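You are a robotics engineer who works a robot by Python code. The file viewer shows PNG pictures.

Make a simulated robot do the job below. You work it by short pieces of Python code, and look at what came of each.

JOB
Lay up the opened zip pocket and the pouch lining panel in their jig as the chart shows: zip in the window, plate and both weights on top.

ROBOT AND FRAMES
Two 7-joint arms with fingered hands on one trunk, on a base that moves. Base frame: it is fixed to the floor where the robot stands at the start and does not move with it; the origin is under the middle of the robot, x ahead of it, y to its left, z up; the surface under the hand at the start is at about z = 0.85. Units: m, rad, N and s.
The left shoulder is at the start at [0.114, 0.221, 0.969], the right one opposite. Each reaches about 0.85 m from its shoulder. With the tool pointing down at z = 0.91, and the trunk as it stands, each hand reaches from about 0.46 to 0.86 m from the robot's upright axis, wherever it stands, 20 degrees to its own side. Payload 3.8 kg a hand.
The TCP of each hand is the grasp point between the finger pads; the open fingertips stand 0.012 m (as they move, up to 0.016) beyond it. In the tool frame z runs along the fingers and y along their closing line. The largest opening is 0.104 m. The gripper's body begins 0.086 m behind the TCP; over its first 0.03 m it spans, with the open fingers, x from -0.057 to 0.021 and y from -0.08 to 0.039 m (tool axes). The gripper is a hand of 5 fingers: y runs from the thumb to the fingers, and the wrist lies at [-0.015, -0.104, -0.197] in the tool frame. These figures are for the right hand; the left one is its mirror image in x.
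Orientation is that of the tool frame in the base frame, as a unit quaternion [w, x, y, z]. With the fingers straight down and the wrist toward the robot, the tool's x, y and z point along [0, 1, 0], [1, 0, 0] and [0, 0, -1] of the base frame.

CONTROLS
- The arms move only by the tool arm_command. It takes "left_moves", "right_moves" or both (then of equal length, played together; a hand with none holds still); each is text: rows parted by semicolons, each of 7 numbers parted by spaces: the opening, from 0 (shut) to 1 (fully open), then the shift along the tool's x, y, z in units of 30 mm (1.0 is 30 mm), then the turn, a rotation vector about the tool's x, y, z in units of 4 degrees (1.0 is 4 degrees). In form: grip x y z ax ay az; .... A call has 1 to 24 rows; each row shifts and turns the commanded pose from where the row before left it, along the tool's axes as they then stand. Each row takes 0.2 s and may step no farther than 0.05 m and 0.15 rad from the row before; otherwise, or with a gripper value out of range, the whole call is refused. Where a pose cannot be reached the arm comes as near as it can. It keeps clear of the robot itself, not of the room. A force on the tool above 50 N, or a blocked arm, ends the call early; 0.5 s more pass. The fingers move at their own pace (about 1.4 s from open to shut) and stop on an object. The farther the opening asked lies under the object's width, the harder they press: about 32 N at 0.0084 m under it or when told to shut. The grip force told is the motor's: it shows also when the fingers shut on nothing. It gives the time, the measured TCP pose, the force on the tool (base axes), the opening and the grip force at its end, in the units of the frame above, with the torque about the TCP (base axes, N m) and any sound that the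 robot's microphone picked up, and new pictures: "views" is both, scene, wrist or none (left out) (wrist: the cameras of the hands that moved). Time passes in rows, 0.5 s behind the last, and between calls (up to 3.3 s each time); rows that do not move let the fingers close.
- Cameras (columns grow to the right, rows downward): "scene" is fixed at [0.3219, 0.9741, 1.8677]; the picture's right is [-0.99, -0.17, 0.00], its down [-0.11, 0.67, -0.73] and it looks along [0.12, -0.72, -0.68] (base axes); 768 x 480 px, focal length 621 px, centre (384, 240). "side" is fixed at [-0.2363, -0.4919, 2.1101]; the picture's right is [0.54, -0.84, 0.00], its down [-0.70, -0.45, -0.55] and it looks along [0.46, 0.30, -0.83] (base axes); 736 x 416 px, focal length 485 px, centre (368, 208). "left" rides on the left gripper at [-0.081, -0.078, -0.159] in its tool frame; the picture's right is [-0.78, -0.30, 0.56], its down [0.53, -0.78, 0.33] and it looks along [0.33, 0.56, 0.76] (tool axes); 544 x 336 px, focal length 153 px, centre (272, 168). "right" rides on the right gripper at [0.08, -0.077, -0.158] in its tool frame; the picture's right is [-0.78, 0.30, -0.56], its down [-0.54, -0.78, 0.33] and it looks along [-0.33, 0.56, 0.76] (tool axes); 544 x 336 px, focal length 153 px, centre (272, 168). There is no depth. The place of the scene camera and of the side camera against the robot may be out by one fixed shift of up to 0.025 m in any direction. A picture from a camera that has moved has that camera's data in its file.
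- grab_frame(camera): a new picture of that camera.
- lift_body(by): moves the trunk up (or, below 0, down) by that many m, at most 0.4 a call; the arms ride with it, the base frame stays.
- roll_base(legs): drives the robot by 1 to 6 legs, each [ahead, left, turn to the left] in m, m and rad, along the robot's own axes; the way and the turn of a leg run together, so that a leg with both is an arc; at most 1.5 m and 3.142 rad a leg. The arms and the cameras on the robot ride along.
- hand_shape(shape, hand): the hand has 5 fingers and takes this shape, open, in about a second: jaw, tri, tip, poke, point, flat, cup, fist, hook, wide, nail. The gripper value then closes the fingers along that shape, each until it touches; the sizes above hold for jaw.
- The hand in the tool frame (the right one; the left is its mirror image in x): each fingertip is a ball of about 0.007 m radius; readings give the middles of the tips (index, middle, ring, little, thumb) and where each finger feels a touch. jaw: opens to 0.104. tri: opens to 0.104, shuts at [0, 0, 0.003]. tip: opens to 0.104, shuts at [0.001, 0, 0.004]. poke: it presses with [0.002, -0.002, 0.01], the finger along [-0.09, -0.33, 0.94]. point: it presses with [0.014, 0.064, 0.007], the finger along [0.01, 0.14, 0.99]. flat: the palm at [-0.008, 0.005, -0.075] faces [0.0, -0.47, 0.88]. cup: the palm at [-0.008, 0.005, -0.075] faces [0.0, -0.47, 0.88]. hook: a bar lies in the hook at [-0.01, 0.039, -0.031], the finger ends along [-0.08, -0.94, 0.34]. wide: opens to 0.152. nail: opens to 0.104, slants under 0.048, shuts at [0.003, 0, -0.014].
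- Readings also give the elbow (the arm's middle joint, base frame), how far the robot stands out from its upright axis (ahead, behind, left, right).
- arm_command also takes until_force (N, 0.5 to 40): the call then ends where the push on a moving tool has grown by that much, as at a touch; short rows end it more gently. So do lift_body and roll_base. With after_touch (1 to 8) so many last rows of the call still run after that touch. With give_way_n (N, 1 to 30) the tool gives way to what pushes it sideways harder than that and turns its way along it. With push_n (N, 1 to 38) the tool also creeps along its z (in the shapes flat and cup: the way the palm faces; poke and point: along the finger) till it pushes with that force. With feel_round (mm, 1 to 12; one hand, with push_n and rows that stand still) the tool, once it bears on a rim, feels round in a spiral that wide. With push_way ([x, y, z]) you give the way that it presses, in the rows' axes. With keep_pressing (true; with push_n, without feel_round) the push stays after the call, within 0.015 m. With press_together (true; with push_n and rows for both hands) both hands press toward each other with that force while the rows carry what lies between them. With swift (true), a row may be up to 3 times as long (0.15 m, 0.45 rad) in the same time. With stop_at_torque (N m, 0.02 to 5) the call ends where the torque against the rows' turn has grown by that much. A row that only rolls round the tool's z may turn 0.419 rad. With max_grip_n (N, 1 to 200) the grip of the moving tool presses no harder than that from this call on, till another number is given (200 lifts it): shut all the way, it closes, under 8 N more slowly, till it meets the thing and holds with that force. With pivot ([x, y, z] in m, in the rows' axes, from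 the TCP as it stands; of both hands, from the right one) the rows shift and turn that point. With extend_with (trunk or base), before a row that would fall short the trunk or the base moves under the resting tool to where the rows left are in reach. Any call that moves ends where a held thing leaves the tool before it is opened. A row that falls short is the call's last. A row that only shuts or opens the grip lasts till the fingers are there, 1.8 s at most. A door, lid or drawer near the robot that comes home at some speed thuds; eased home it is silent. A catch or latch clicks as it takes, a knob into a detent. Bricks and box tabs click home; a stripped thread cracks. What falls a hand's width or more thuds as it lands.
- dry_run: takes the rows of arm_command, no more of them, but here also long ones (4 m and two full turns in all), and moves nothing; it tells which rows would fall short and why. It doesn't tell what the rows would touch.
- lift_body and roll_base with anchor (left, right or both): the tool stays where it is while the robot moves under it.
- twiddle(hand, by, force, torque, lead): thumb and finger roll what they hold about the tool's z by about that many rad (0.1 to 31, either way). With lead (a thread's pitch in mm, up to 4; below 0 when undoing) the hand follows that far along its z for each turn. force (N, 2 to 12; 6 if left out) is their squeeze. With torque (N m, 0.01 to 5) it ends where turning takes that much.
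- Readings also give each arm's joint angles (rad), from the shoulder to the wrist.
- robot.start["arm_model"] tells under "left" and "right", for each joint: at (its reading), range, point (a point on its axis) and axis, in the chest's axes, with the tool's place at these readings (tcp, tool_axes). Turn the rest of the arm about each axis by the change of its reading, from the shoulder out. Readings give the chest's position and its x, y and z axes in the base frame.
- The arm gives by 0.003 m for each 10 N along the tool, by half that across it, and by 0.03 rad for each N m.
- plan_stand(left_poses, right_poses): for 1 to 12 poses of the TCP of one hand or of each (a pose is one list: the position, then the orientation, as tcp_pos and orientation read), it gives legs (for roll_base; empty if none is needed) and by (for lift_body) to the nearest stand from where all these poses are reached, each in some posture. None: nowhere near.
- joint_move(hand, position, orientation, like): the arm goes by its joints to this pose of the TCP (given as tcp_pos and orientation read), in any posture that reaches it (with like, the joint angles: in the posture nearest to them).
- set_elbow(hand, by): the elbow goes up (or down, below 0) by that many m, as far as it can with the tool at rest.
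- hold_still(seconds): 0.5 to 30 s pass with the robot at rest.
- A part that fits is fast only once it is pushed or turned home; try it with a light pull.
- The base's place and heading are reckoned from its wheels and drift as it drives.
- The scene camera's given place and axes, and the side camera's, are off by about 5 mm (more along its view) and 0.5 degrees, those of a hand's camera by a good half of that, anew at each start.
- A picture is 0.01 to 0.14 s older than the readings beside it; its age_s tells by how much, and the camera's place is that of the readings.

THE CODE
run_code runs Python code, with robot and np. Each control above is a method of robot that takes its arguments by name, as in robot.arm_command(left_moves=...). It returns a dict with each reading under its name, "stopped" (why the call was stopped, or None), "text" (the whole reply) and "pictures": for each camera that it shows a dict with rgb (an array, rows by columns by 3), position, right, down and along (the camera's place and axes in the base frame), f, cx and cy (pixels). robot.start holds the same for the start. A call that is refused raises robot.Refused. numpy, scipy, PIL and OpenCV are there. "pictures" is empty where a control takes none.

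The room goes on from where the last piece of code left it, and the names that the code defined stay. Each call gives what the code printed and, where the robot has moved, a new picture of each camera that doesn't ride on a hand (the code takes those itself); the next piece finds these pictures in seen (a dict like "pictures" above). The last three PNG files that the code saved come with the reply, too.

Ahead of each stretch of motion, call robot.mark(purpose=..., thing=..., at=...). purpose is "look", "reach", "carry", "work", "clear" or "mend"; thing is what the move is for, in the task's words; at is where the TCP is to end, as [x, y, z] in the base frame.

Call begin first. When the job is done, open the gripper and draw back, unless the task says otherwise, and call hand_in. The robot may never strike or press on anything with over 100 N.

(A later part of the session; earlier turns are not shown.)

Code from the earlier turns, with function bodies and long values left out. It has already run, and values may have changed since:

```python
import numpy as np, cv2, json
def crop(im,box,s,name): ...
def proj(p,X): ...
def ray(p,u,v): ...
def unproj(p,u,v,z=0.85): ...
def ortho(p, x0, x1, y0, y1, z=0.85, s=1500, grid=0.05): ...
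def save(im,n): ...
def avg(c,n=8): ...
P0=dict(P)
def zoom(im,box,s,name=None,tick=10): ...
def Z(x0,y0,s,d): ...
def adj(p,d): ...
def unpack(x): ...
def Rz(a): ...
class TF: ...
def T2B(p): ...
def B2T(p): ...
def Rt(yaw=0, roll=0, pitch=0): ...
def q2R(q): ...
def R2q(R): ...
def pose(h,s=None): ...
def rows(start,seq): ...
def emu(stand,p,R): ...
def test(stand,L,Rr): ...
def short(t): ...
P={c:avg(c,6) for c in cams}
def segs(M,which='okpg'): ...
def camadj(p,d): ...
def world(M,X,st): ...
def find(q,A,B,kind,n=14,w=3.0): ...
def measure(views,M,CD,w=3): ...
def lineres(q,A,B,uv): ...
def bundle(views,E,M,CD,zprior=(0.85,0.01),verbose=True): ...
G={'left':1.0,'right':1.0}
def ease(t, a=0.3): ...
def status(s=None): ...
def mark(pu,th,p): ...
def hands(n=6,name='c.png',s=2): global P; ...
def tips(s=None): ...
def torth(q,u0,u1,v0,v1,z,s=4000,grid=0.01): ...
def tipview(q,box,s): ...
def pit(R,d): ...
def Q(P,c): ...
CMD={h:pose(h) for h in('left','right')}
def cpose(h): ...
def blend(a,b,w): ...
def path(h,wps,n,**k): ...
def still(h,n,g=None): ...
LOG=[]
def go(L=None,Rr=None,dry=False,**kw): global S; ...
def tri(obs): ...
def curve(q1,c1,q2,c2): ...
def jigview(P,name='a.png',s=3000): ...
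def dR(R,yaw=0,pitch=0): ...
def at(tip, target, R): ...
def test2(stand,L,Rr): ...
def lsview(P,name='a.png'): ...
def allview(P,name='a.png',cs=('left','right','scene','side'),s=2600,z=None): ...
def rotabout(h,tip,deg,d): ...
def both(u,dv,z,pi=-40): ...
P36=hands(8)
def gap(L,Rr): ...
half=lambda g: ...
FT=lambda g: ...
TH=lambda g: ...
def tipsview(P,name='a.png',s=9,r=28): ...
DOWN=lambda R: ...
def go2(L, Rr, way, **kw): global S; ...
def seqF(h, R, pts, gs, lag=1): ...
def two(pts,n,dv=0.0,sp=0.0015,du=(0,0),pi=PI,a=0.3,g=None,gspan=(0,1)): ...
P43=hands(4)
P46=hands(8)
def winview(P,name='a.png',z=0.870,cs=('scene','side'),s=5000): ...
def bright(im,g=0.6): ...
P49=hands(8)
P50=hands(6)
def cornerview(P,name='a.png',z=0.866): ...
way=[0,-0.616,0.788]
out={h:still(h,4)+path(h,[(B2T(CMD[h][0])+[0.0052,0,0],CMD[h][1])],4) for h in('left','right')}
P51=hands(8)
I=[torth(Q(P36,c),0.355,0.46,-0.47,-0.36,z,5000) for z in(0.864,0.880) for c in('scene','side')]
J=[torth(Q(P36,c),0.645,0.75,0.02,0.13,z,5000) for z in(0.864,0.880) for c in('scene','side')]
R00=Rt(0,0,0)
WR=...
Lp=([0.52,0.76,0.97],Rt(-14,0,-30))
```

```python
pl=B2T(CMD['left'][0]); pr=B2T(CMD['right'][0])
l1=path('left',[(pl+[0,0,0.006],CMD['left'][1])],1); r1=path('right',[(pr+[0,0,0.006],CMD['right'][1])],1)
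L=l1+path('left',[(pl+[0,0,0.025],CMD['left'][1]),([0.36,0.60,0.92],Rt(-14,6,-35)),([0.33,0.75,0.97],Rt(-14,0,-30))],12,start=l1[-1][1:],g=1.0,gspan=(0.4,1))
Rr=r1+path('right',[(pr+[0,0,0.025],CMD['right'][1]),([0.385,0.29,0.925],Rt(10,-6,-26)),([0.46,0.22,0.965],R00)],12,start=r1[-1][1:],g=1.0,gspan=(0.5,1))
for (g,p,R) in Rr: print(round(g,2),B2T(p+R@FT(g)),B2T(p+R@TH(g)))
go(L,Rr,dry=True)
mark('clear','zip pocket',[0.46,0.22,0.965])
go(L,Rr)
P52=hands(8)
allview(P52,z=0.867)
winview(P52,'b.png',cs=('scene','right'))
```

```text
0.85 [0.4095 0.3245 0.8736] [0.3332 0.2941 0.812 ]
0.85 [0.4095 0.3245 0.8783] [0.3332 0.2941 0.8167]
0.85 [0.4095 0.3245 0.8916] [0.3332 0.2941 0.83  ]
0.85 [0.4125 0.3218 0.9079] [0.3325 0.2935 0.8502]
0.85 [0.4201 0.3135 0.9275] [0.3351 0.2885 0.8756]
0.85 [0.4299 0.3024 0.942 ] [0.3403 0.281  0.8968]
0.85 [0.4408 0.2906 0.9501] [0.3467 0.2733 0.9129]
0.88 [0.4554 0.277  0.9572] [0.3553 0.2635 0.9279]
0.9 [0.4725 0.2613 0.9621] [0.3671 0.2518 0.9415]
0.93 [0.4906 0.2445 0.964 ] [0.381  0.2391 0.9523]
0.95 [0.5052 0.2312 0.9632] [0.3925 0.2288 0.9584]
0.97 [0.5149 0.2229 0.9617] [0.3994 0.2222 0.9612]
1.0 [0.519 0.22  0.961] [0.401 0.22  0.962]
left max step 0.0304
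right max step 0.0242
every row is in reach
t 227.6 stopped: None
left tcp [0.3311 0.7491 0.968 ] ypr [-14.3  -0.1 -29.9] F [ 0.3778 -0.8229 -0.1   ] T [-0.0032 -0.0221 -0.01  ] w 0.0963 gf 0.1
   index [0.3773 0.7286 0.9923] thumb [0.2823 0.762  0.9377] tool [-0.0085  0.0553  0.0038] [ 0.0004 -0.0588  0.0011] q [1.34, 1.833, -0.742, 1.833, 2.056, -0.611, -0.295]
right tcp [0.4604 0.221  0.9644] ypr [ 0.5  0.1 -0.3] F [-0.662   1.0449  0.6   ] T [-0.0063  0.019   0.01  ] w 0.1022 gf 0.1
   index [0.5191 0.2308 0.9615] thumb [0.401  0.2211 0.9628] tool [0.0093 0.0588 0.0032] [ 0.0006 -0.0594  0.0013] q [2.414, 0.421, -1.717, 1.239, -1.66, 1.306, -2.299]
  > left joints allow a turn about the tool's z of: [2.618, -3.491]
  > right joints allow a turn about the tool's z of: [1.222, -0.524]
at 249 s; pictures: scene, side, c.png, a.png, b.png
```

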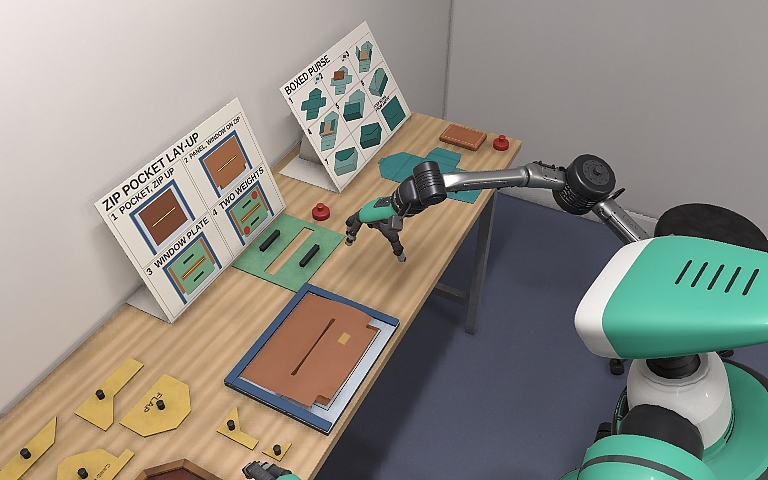

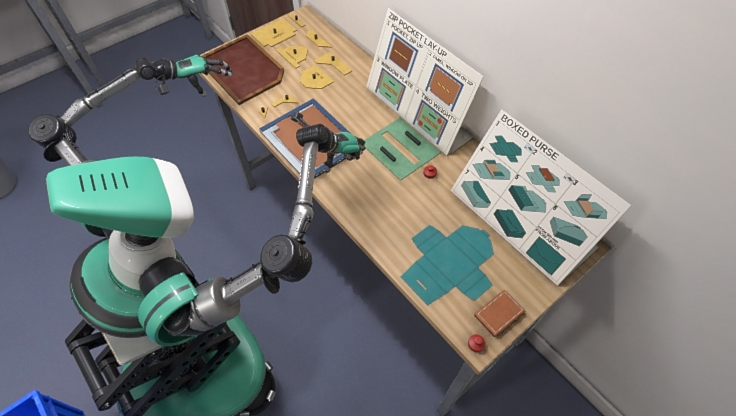

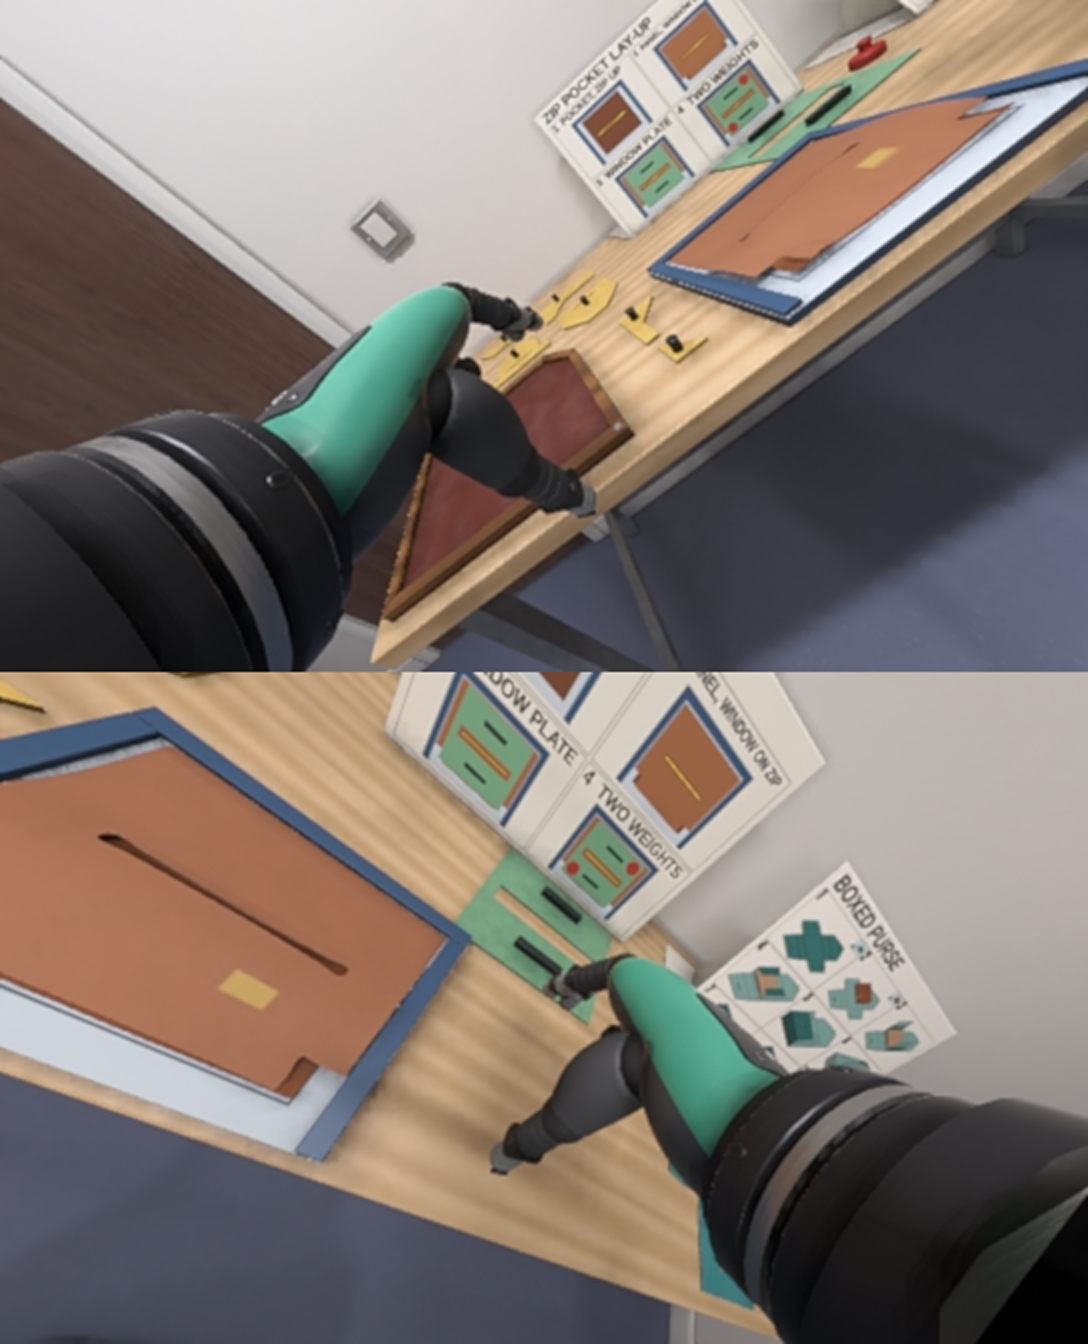

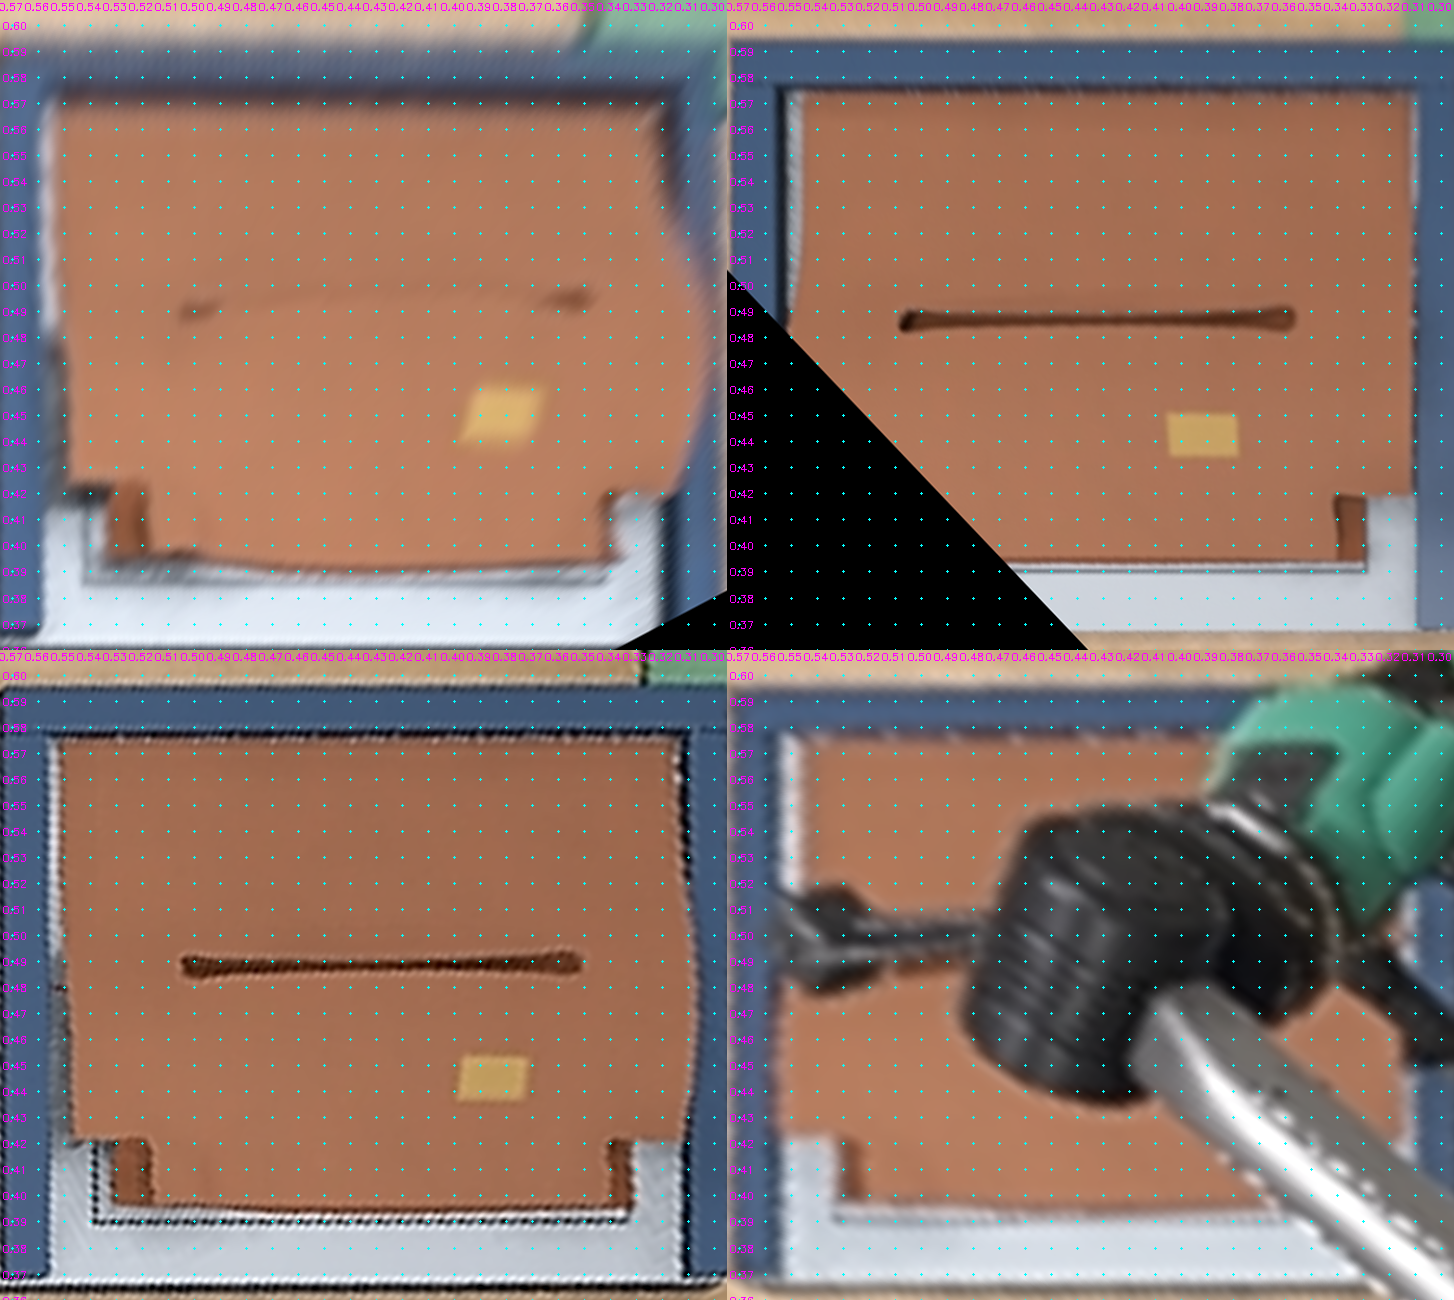

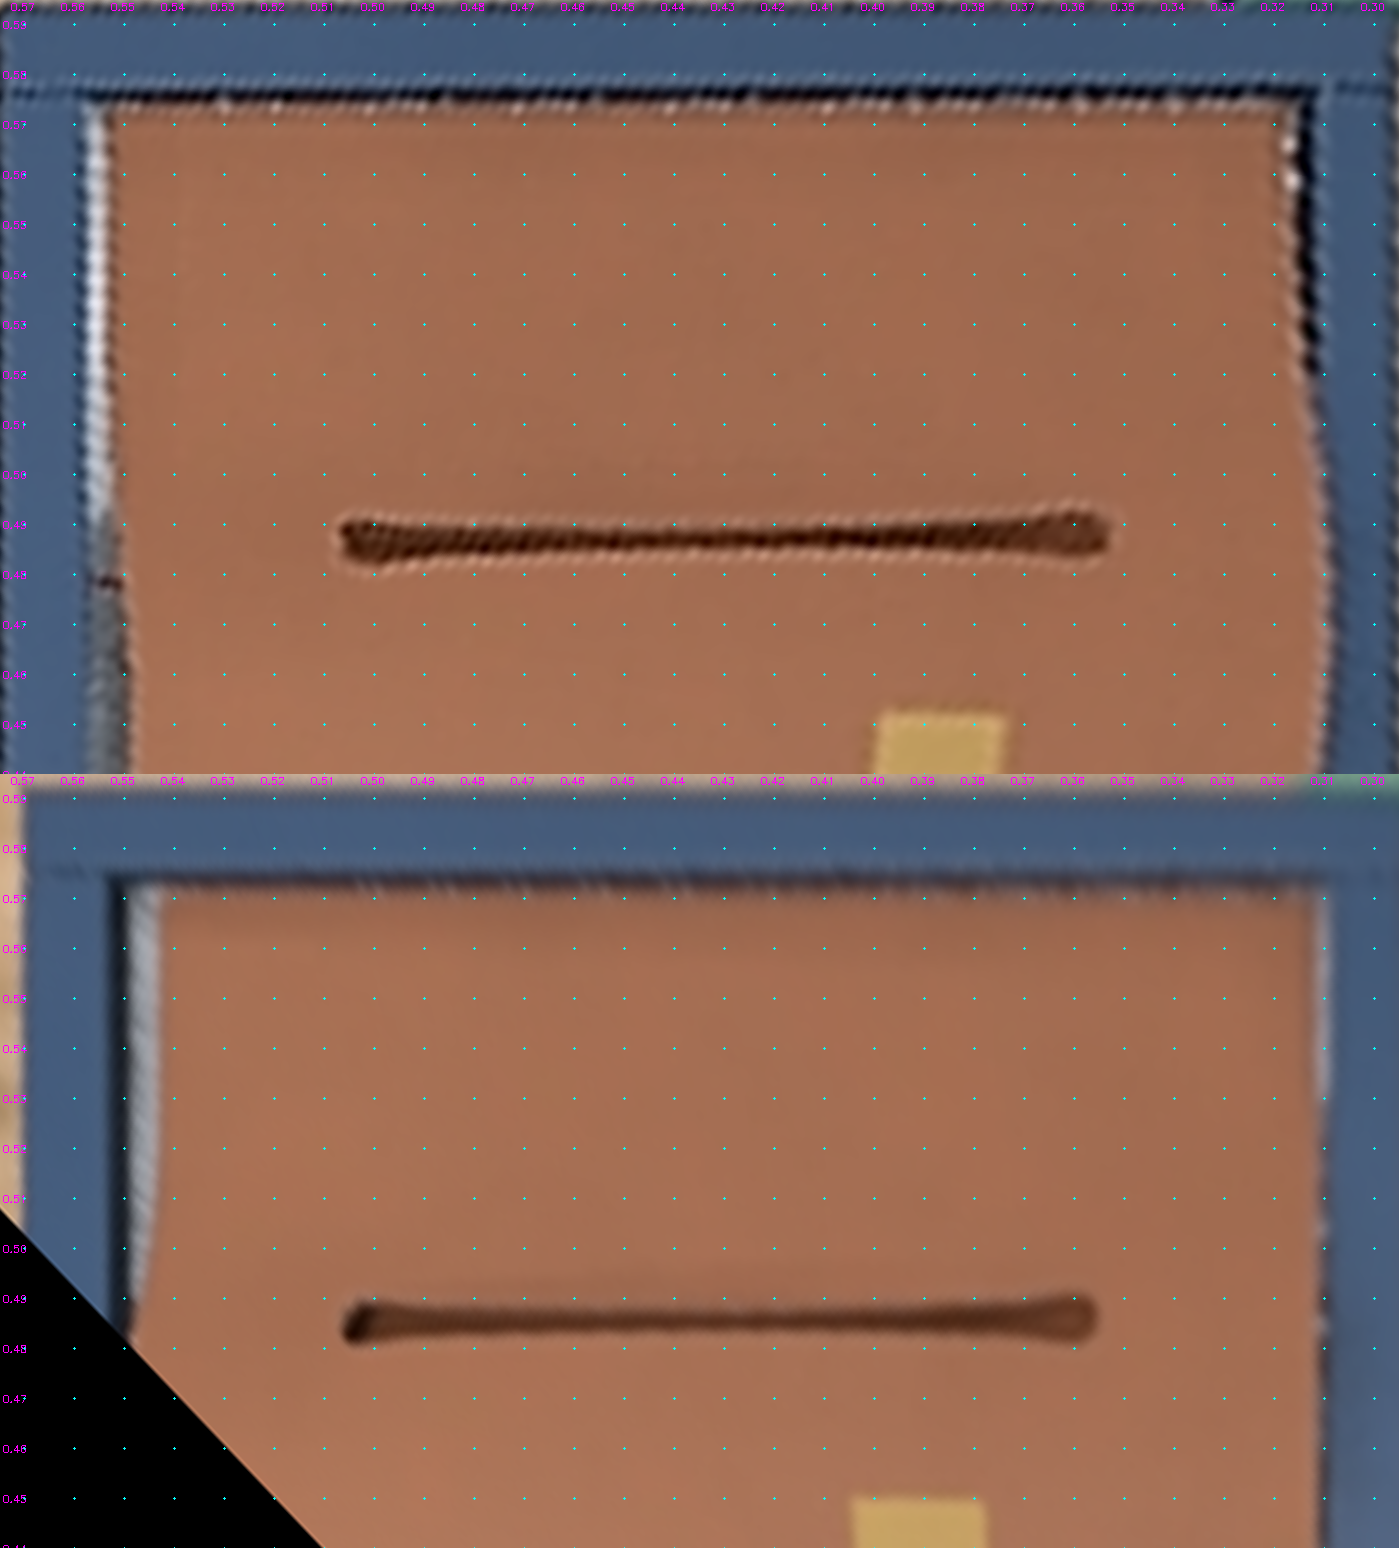

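```python
save(np.hstack([torth(Q(P0,c),0.58,0.80,0.34,0.58,0.851,3200) for c in('scene','side')]),'a.png')
```

```text
at 249 s; pictures: a.png
```

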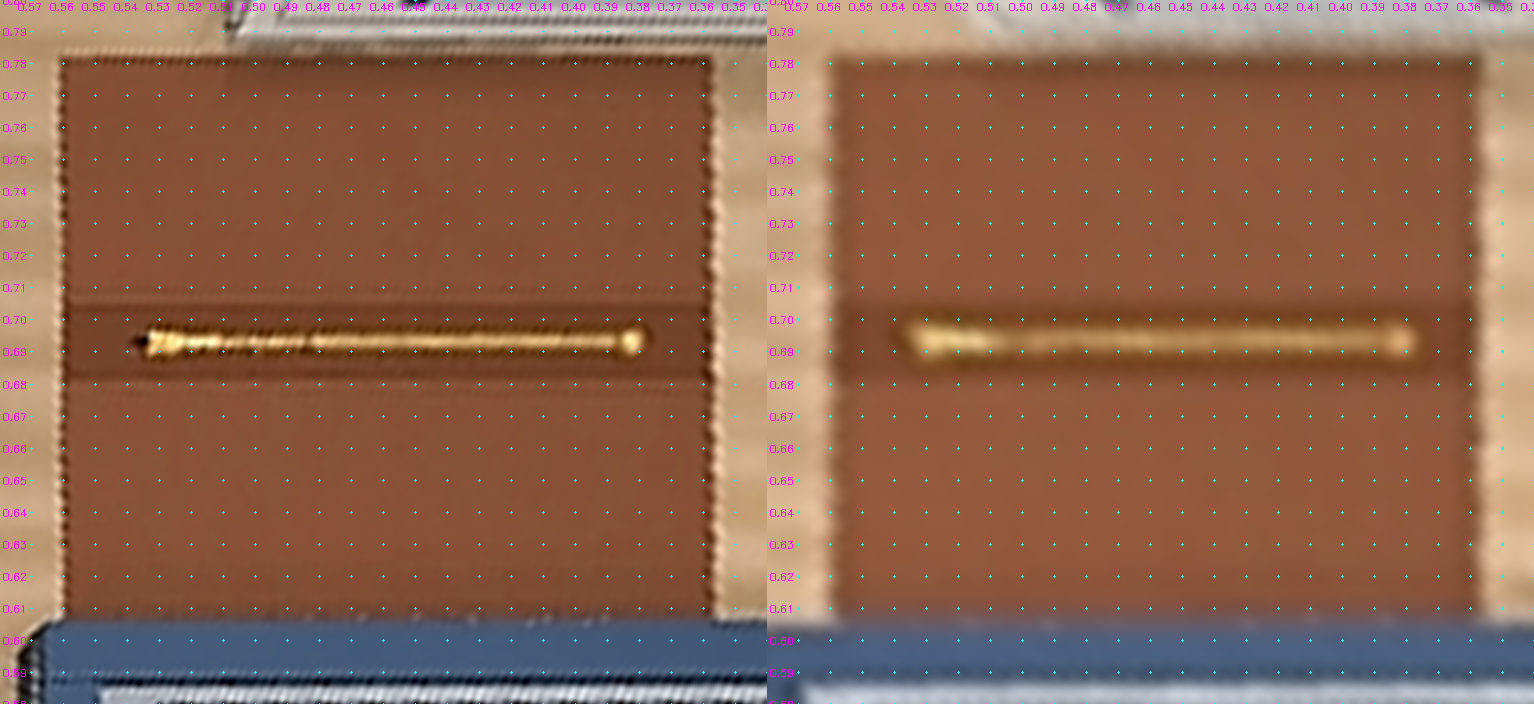

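```python
mark('reach','window plate',[0.65,0.22,0.965])
S=robot.hand_shape(shape='wide',hand='right'); G['right']=1.0
print(S['right_fingertips'],S['right_gripper_width'])
S=robot.roll_base(legs=[[0.185,0,0]]); LOG.append(S)
for h in('left','right'): CMD[h]=pose(h)
status(); print(S['robot x, y, heading'],B2T([*S['robot x, y, heading'][:2],0]),S['stands out'])
P53=hands(5)
allview(P53,z=0.867)
save(np.hstack([torth(Q(P53,c),0.57,0.80,0.04,0.34,0.8525,2600) for c in('right','scene')]),'b.png')
```

```text
[[0.0064, 0.0826, -0.0135], [-0.0106, 0.0816, -0.0129], [-0.0285, 0.0747, -0.0124], [-0.0458, 0.0701, -0.0288], [-0.0005, -0.0827, -0.0143]] 0.151
t 253.7 stopped: None
left tcp [0.5172 0.7476 0.9685] ypr [-14.3  -0.  -30. ] F [ 0.3464 -0.728   0.3   ] T [ 0.0094 -0.0285 -0.02  ] w 0.0963 gf 0.1
   index [0.5645 0.7265 0.9945] thumb [0.4685 0.7604 0.9382] tool [-0.0088  0.0572  0.003 ] [ 0.0004 -0.0588  0.0011] q [1.339, 1.833, -0.742, 1.833, 2.053, -0.611, -0.293]
right tcp [0.6446 0.2184 0.9667] ypr [ 0.2  0.1 -0.5] F [-0.4426  0.0641 -0.4   ] T [-0.0001 -0.0316  0.    ] w 0.1515 gf 0.0
   index [0.7271 0.2251 0.9809] thumb [0.5606 0.2178 0.9808] tool [ 0.0064  0.0826 -0.0135] [-0.0002 -0.0839 -0.0148] q [2.414, 0.419, -1.717, 1.237, -1.662, 1.306, -2.297]
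[0.0336, 0.3041, -0.32] [-0.0637  0.2992  0.    ] [0.804, 0.333, 0.567, 0.385]
at 268 s; pictures: scene, side, c.png, a.png, b.png
```

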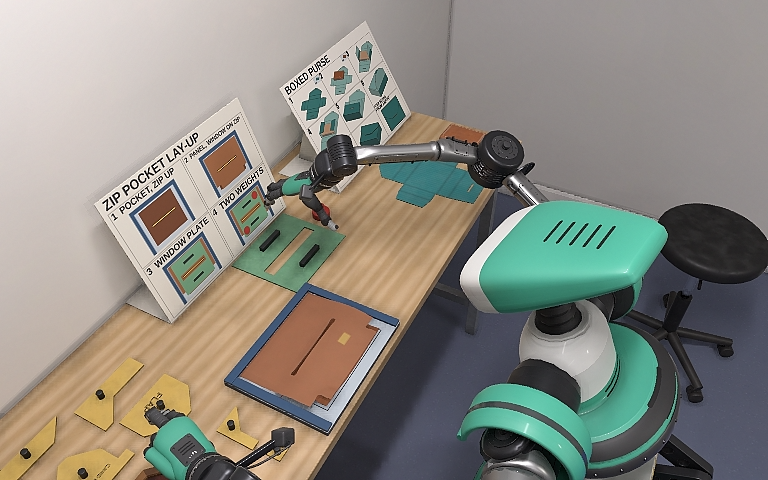

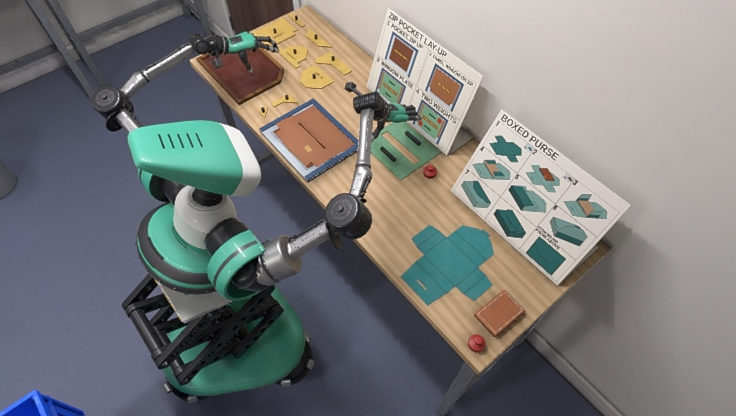

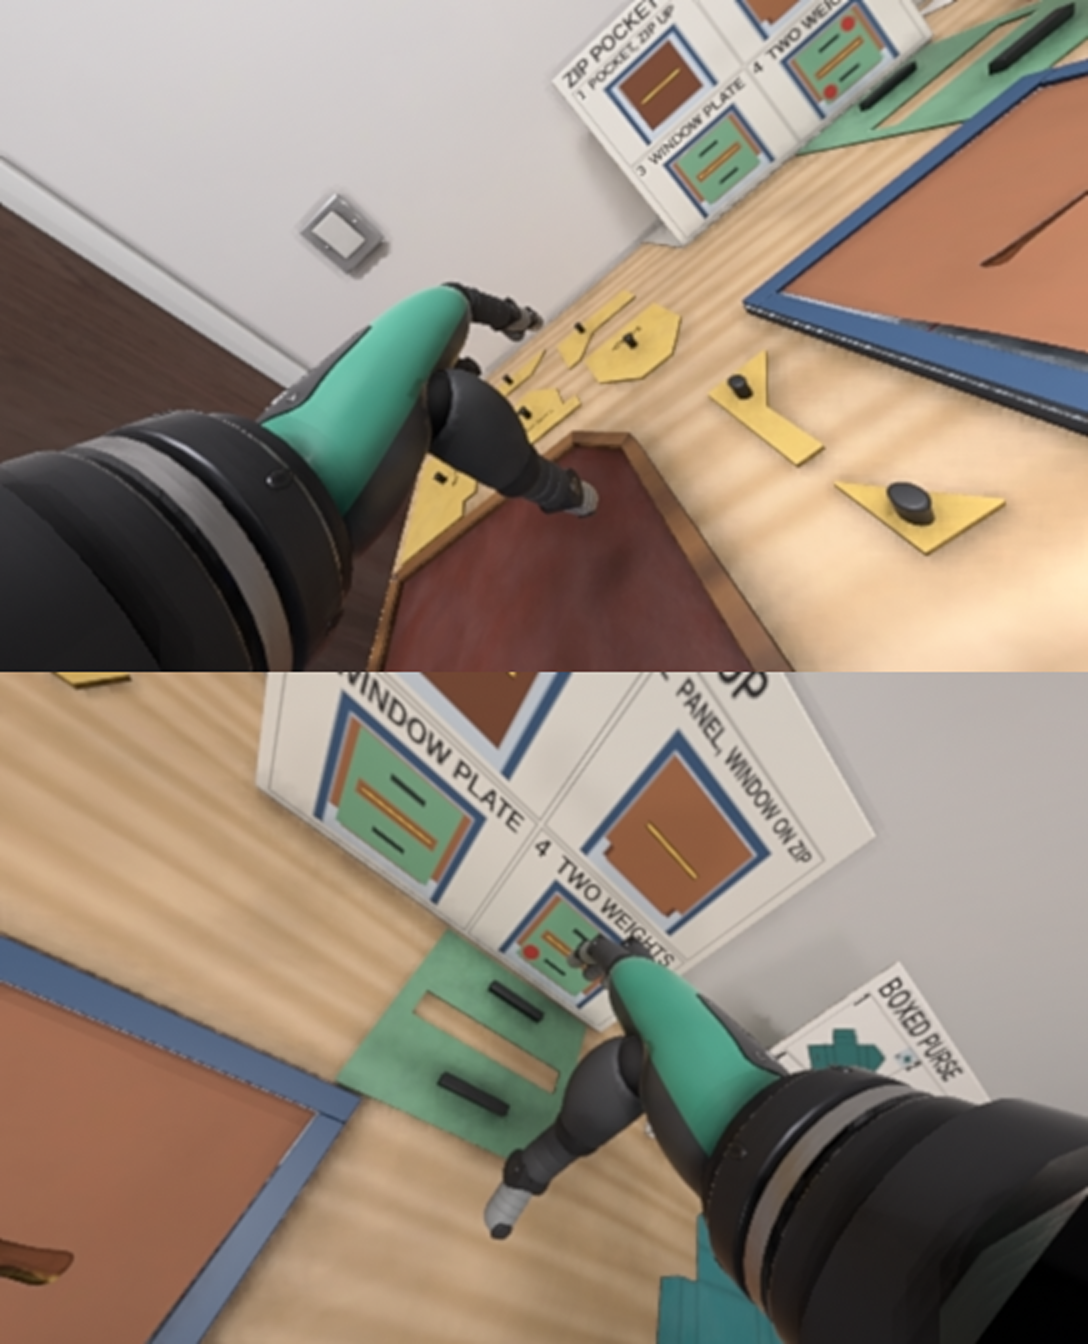

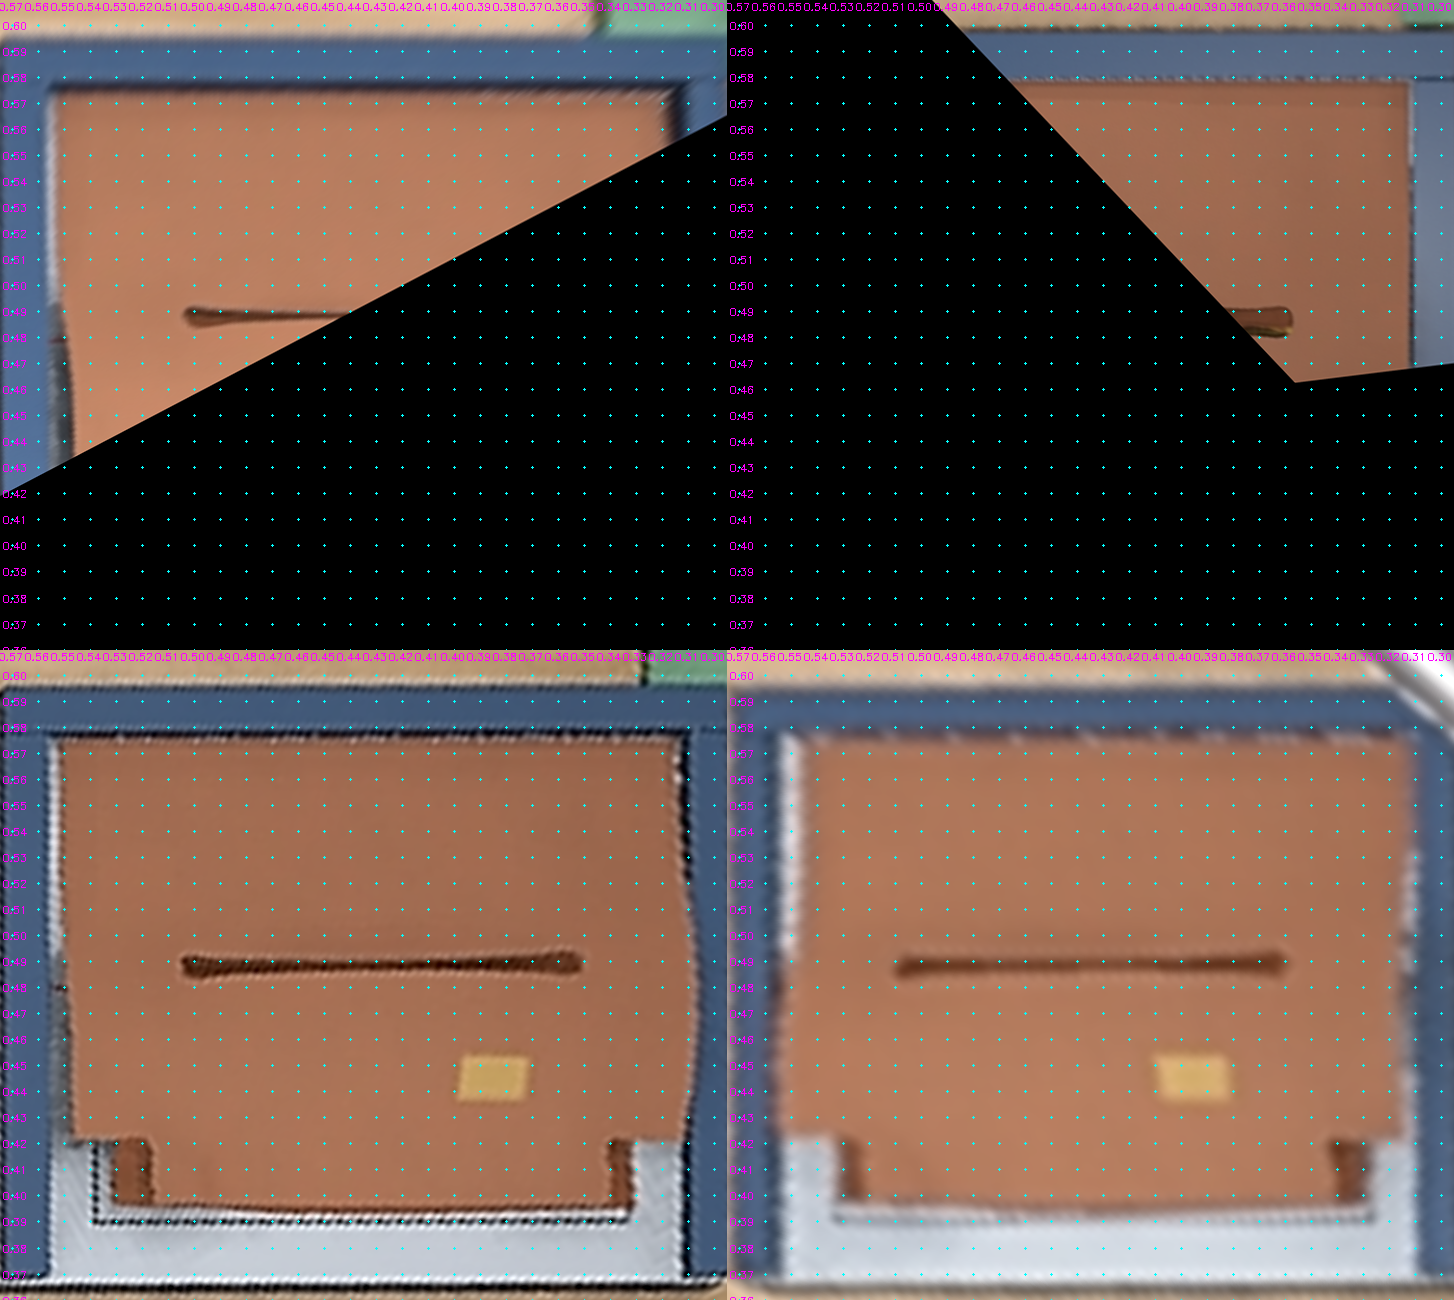

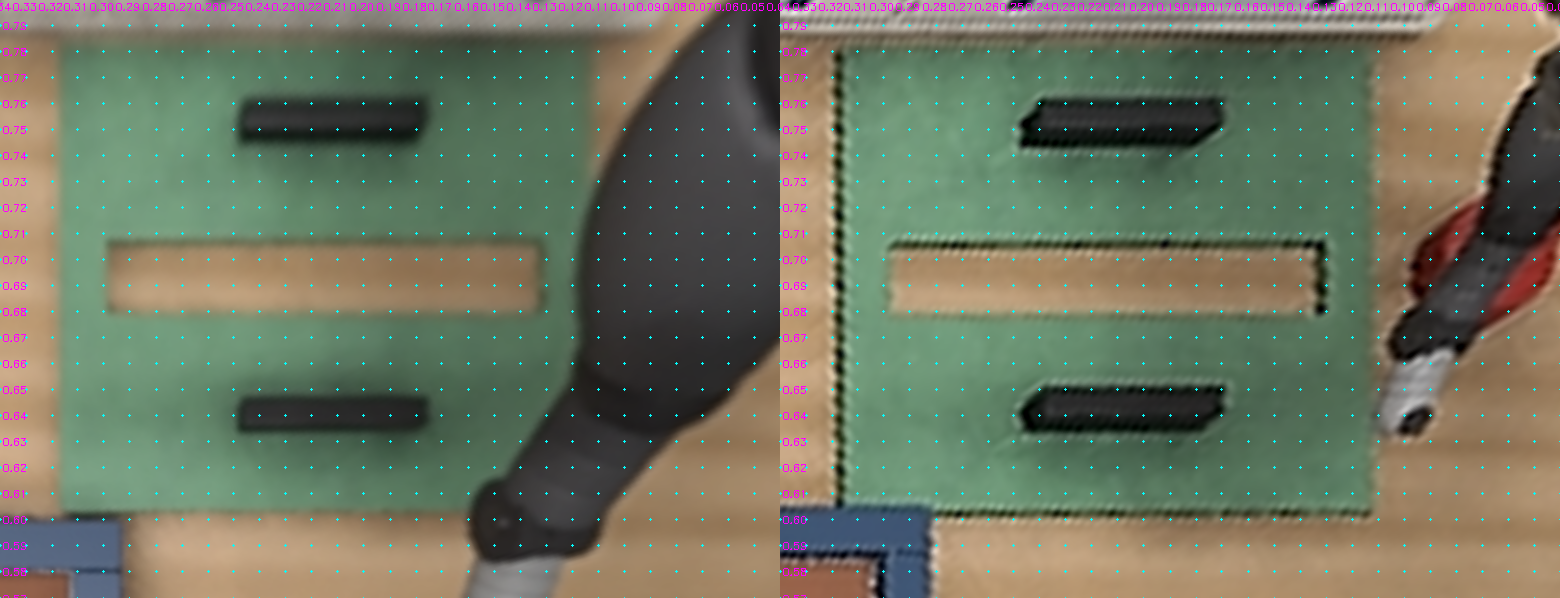

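```python
def sideview(P,c,p0,h='right',w=0.24,s=3000,x0=0.0):
    # picture rectified onto the tool's y-z plane
    p,R=p0; q=Q(P,c); ys=np.linspace(-w/2,w/2,int(w*s)); zs=np.linspace(-0.13,0.03,int(.16*s))
    Y,Z=np.meshgrid(ys,zs); X=p+np.stack([np.full_like(Y,x0),Y,Z],-1)@R.T
    uv=proj(q,X).astype(np.float32)-0.5
    im=np.ascontiguousarray(cv2.remap(q['rgb'],uv[...,0],uv[...,1],cv2.INTER_CUBIC))
    im=bright(im,0.7)
    for y in np.arange(-0.11,0.12,0.01):
        for z in np.arange(-0.12,0.03,0.01): cv2.circle(im,(int((y+w/2)*s),int((z+.13)*s)),1,(0,255,255),-1)
    for f in S[h+'_fingertips']: cv2.circle(im,(int((f[1]+w/2)*s),int((f[2]+.13)*s)),int(.007*s),(255,255,0),1)
    return im
save(np.vstack([sideview(P53,c,pose('right')) for c in('right','scene')]),'a.png')
```

```text
at 268 s; pictures: a.png
```

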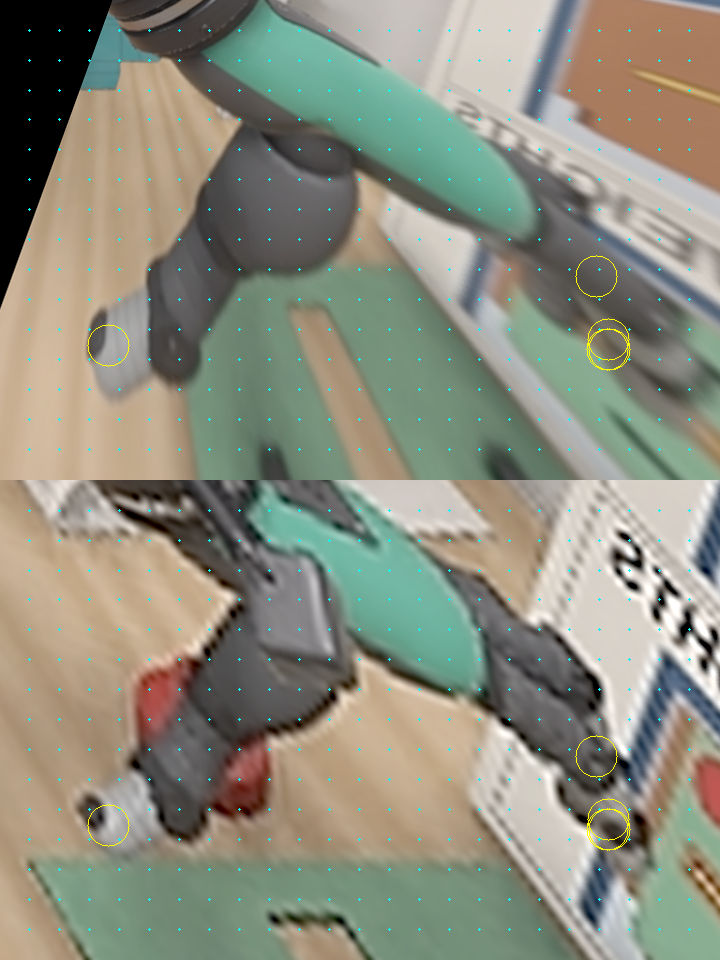

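```python
def sv(Pk,s_,h='right'):
    global S
    S0=S; S=s_
    try: im=np.hstack([sideview(Pk,c,pose(h,s_),h) for c in(h,'scene')])
    finally: S=S0
    return im
byclock={round(s['clock'],1):s for s in LOG}
save(np.vstack([sv(P52,byclock[227.6]),sv(P49,byclock[219.3]),sv(P46,byclock[214.2])]),'a.png')
```

```text
at 268 s; pictures: a.png
```

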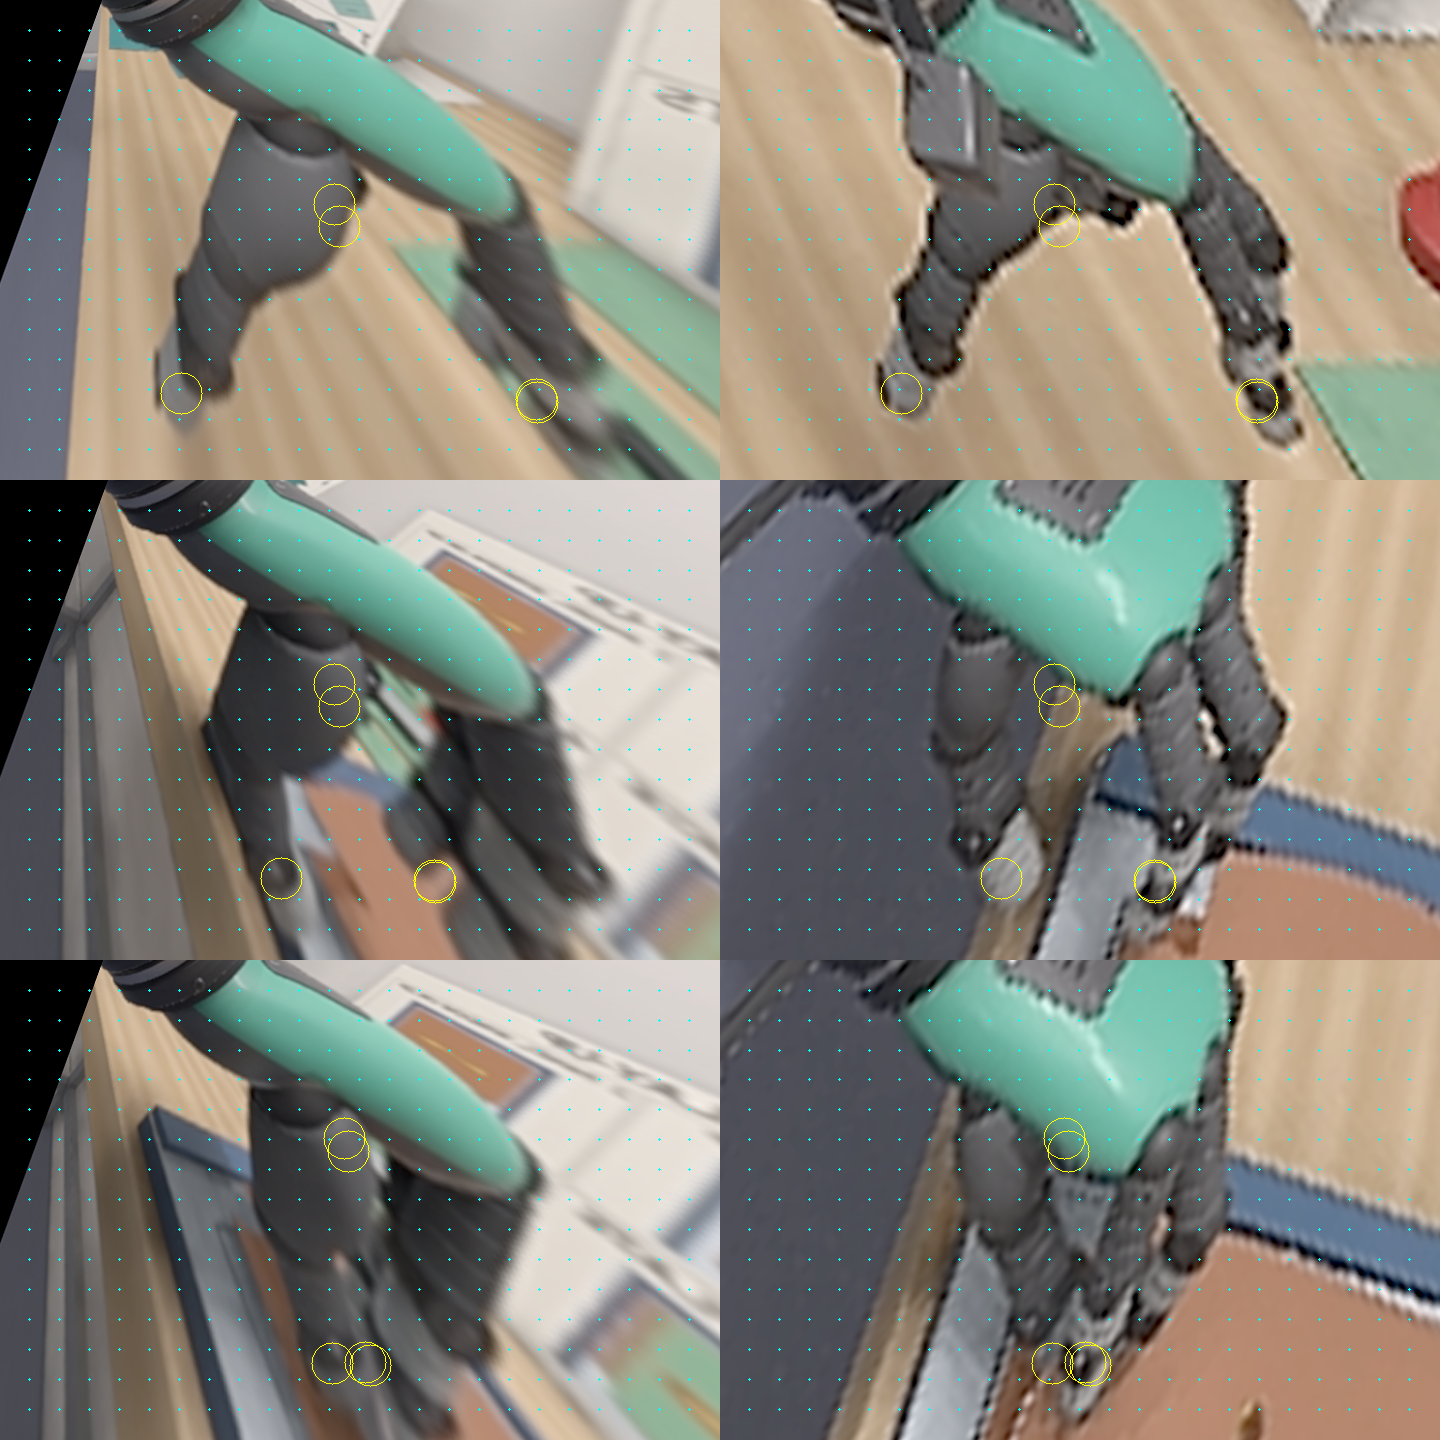

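```python
RP=Rt(0,0,-0.8)
Rr=path('right',[([0.680,0.215,0.925],RP),([0.6932,0.214,0.885],RP),([0.6932,0.214,0.862],RP)],9,g=0.92,gspan=(0,0.6))
go(None,Rr,dry=True)
mark('reach','window plate',[0.6932,0.214,0.862])
go(None,Rr)
print(S['right_fingertips'])
def pics(cs=('right','scene','side'),n=2): 
    global P
    P={c:avg(c,n) for c in cs}; return dict(P)
P54=pics()
save(np.hstack([sideview(P54,c,pose('right')) for c in('right','scene')]),'a.png')
save(cv2.resize(P54['right']['rgb'],None,fx=2.5,fy=2.5,interpolation=cv2.INTER_CUBIC),'b.png')
```

```text
right max step 0.0196
every row is in reach
t 272.3 stopped: None
left tcp [0.5171 0.7482 0.9686] ypr [-14.4   0.  -30. ] F [-0.1597 -0.7903  0.2   ] T [-0.0094  0.0285  0.01  ] w 0.0963 gf 0.0
   index [0.5644 0.7269 0.9946] thumb [0.4684 0.7611 0.9383] tool [-0.0088  0.0572  0.003 ] [ 0.0004 -0.0588  0.0011] q [1.339, 1.833, -0.742, 1.833, 2.053, -0.611, -0.293]
right tcp [0.6941 0.214  0.8614] ypr [-0.3 -0.1 -0.8] F [ 0.0308 -0.4112 -0.3   ] T [-0.0158  0.0158  0.    ] w 0.1404 gf 0.0
   index [0.7684 0.2199 0.871 ] thumb [0.6198 0.2146 0.8671] tool [ 0.0063  0.0744 -0.0086] [ 0.0001 -0.0742 -0.0067] q [2.232, 0.368, -1.785, 1.129, -1.766, 1.121, -2.288]
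  > right joints allow a turn about the tool's z of: [1.047, -0.349]
[[0.0063, 0.0744, -0.0086], [-0.0104, 0.0755, -0.008], [-0.0272, 0.0786, -0.0115], [-0.0438, 0.0731, -0.0322], [0.0001, -0.0742, -0.0067]]
at 277 s; pictures: scene, side, a.png, b.png
```

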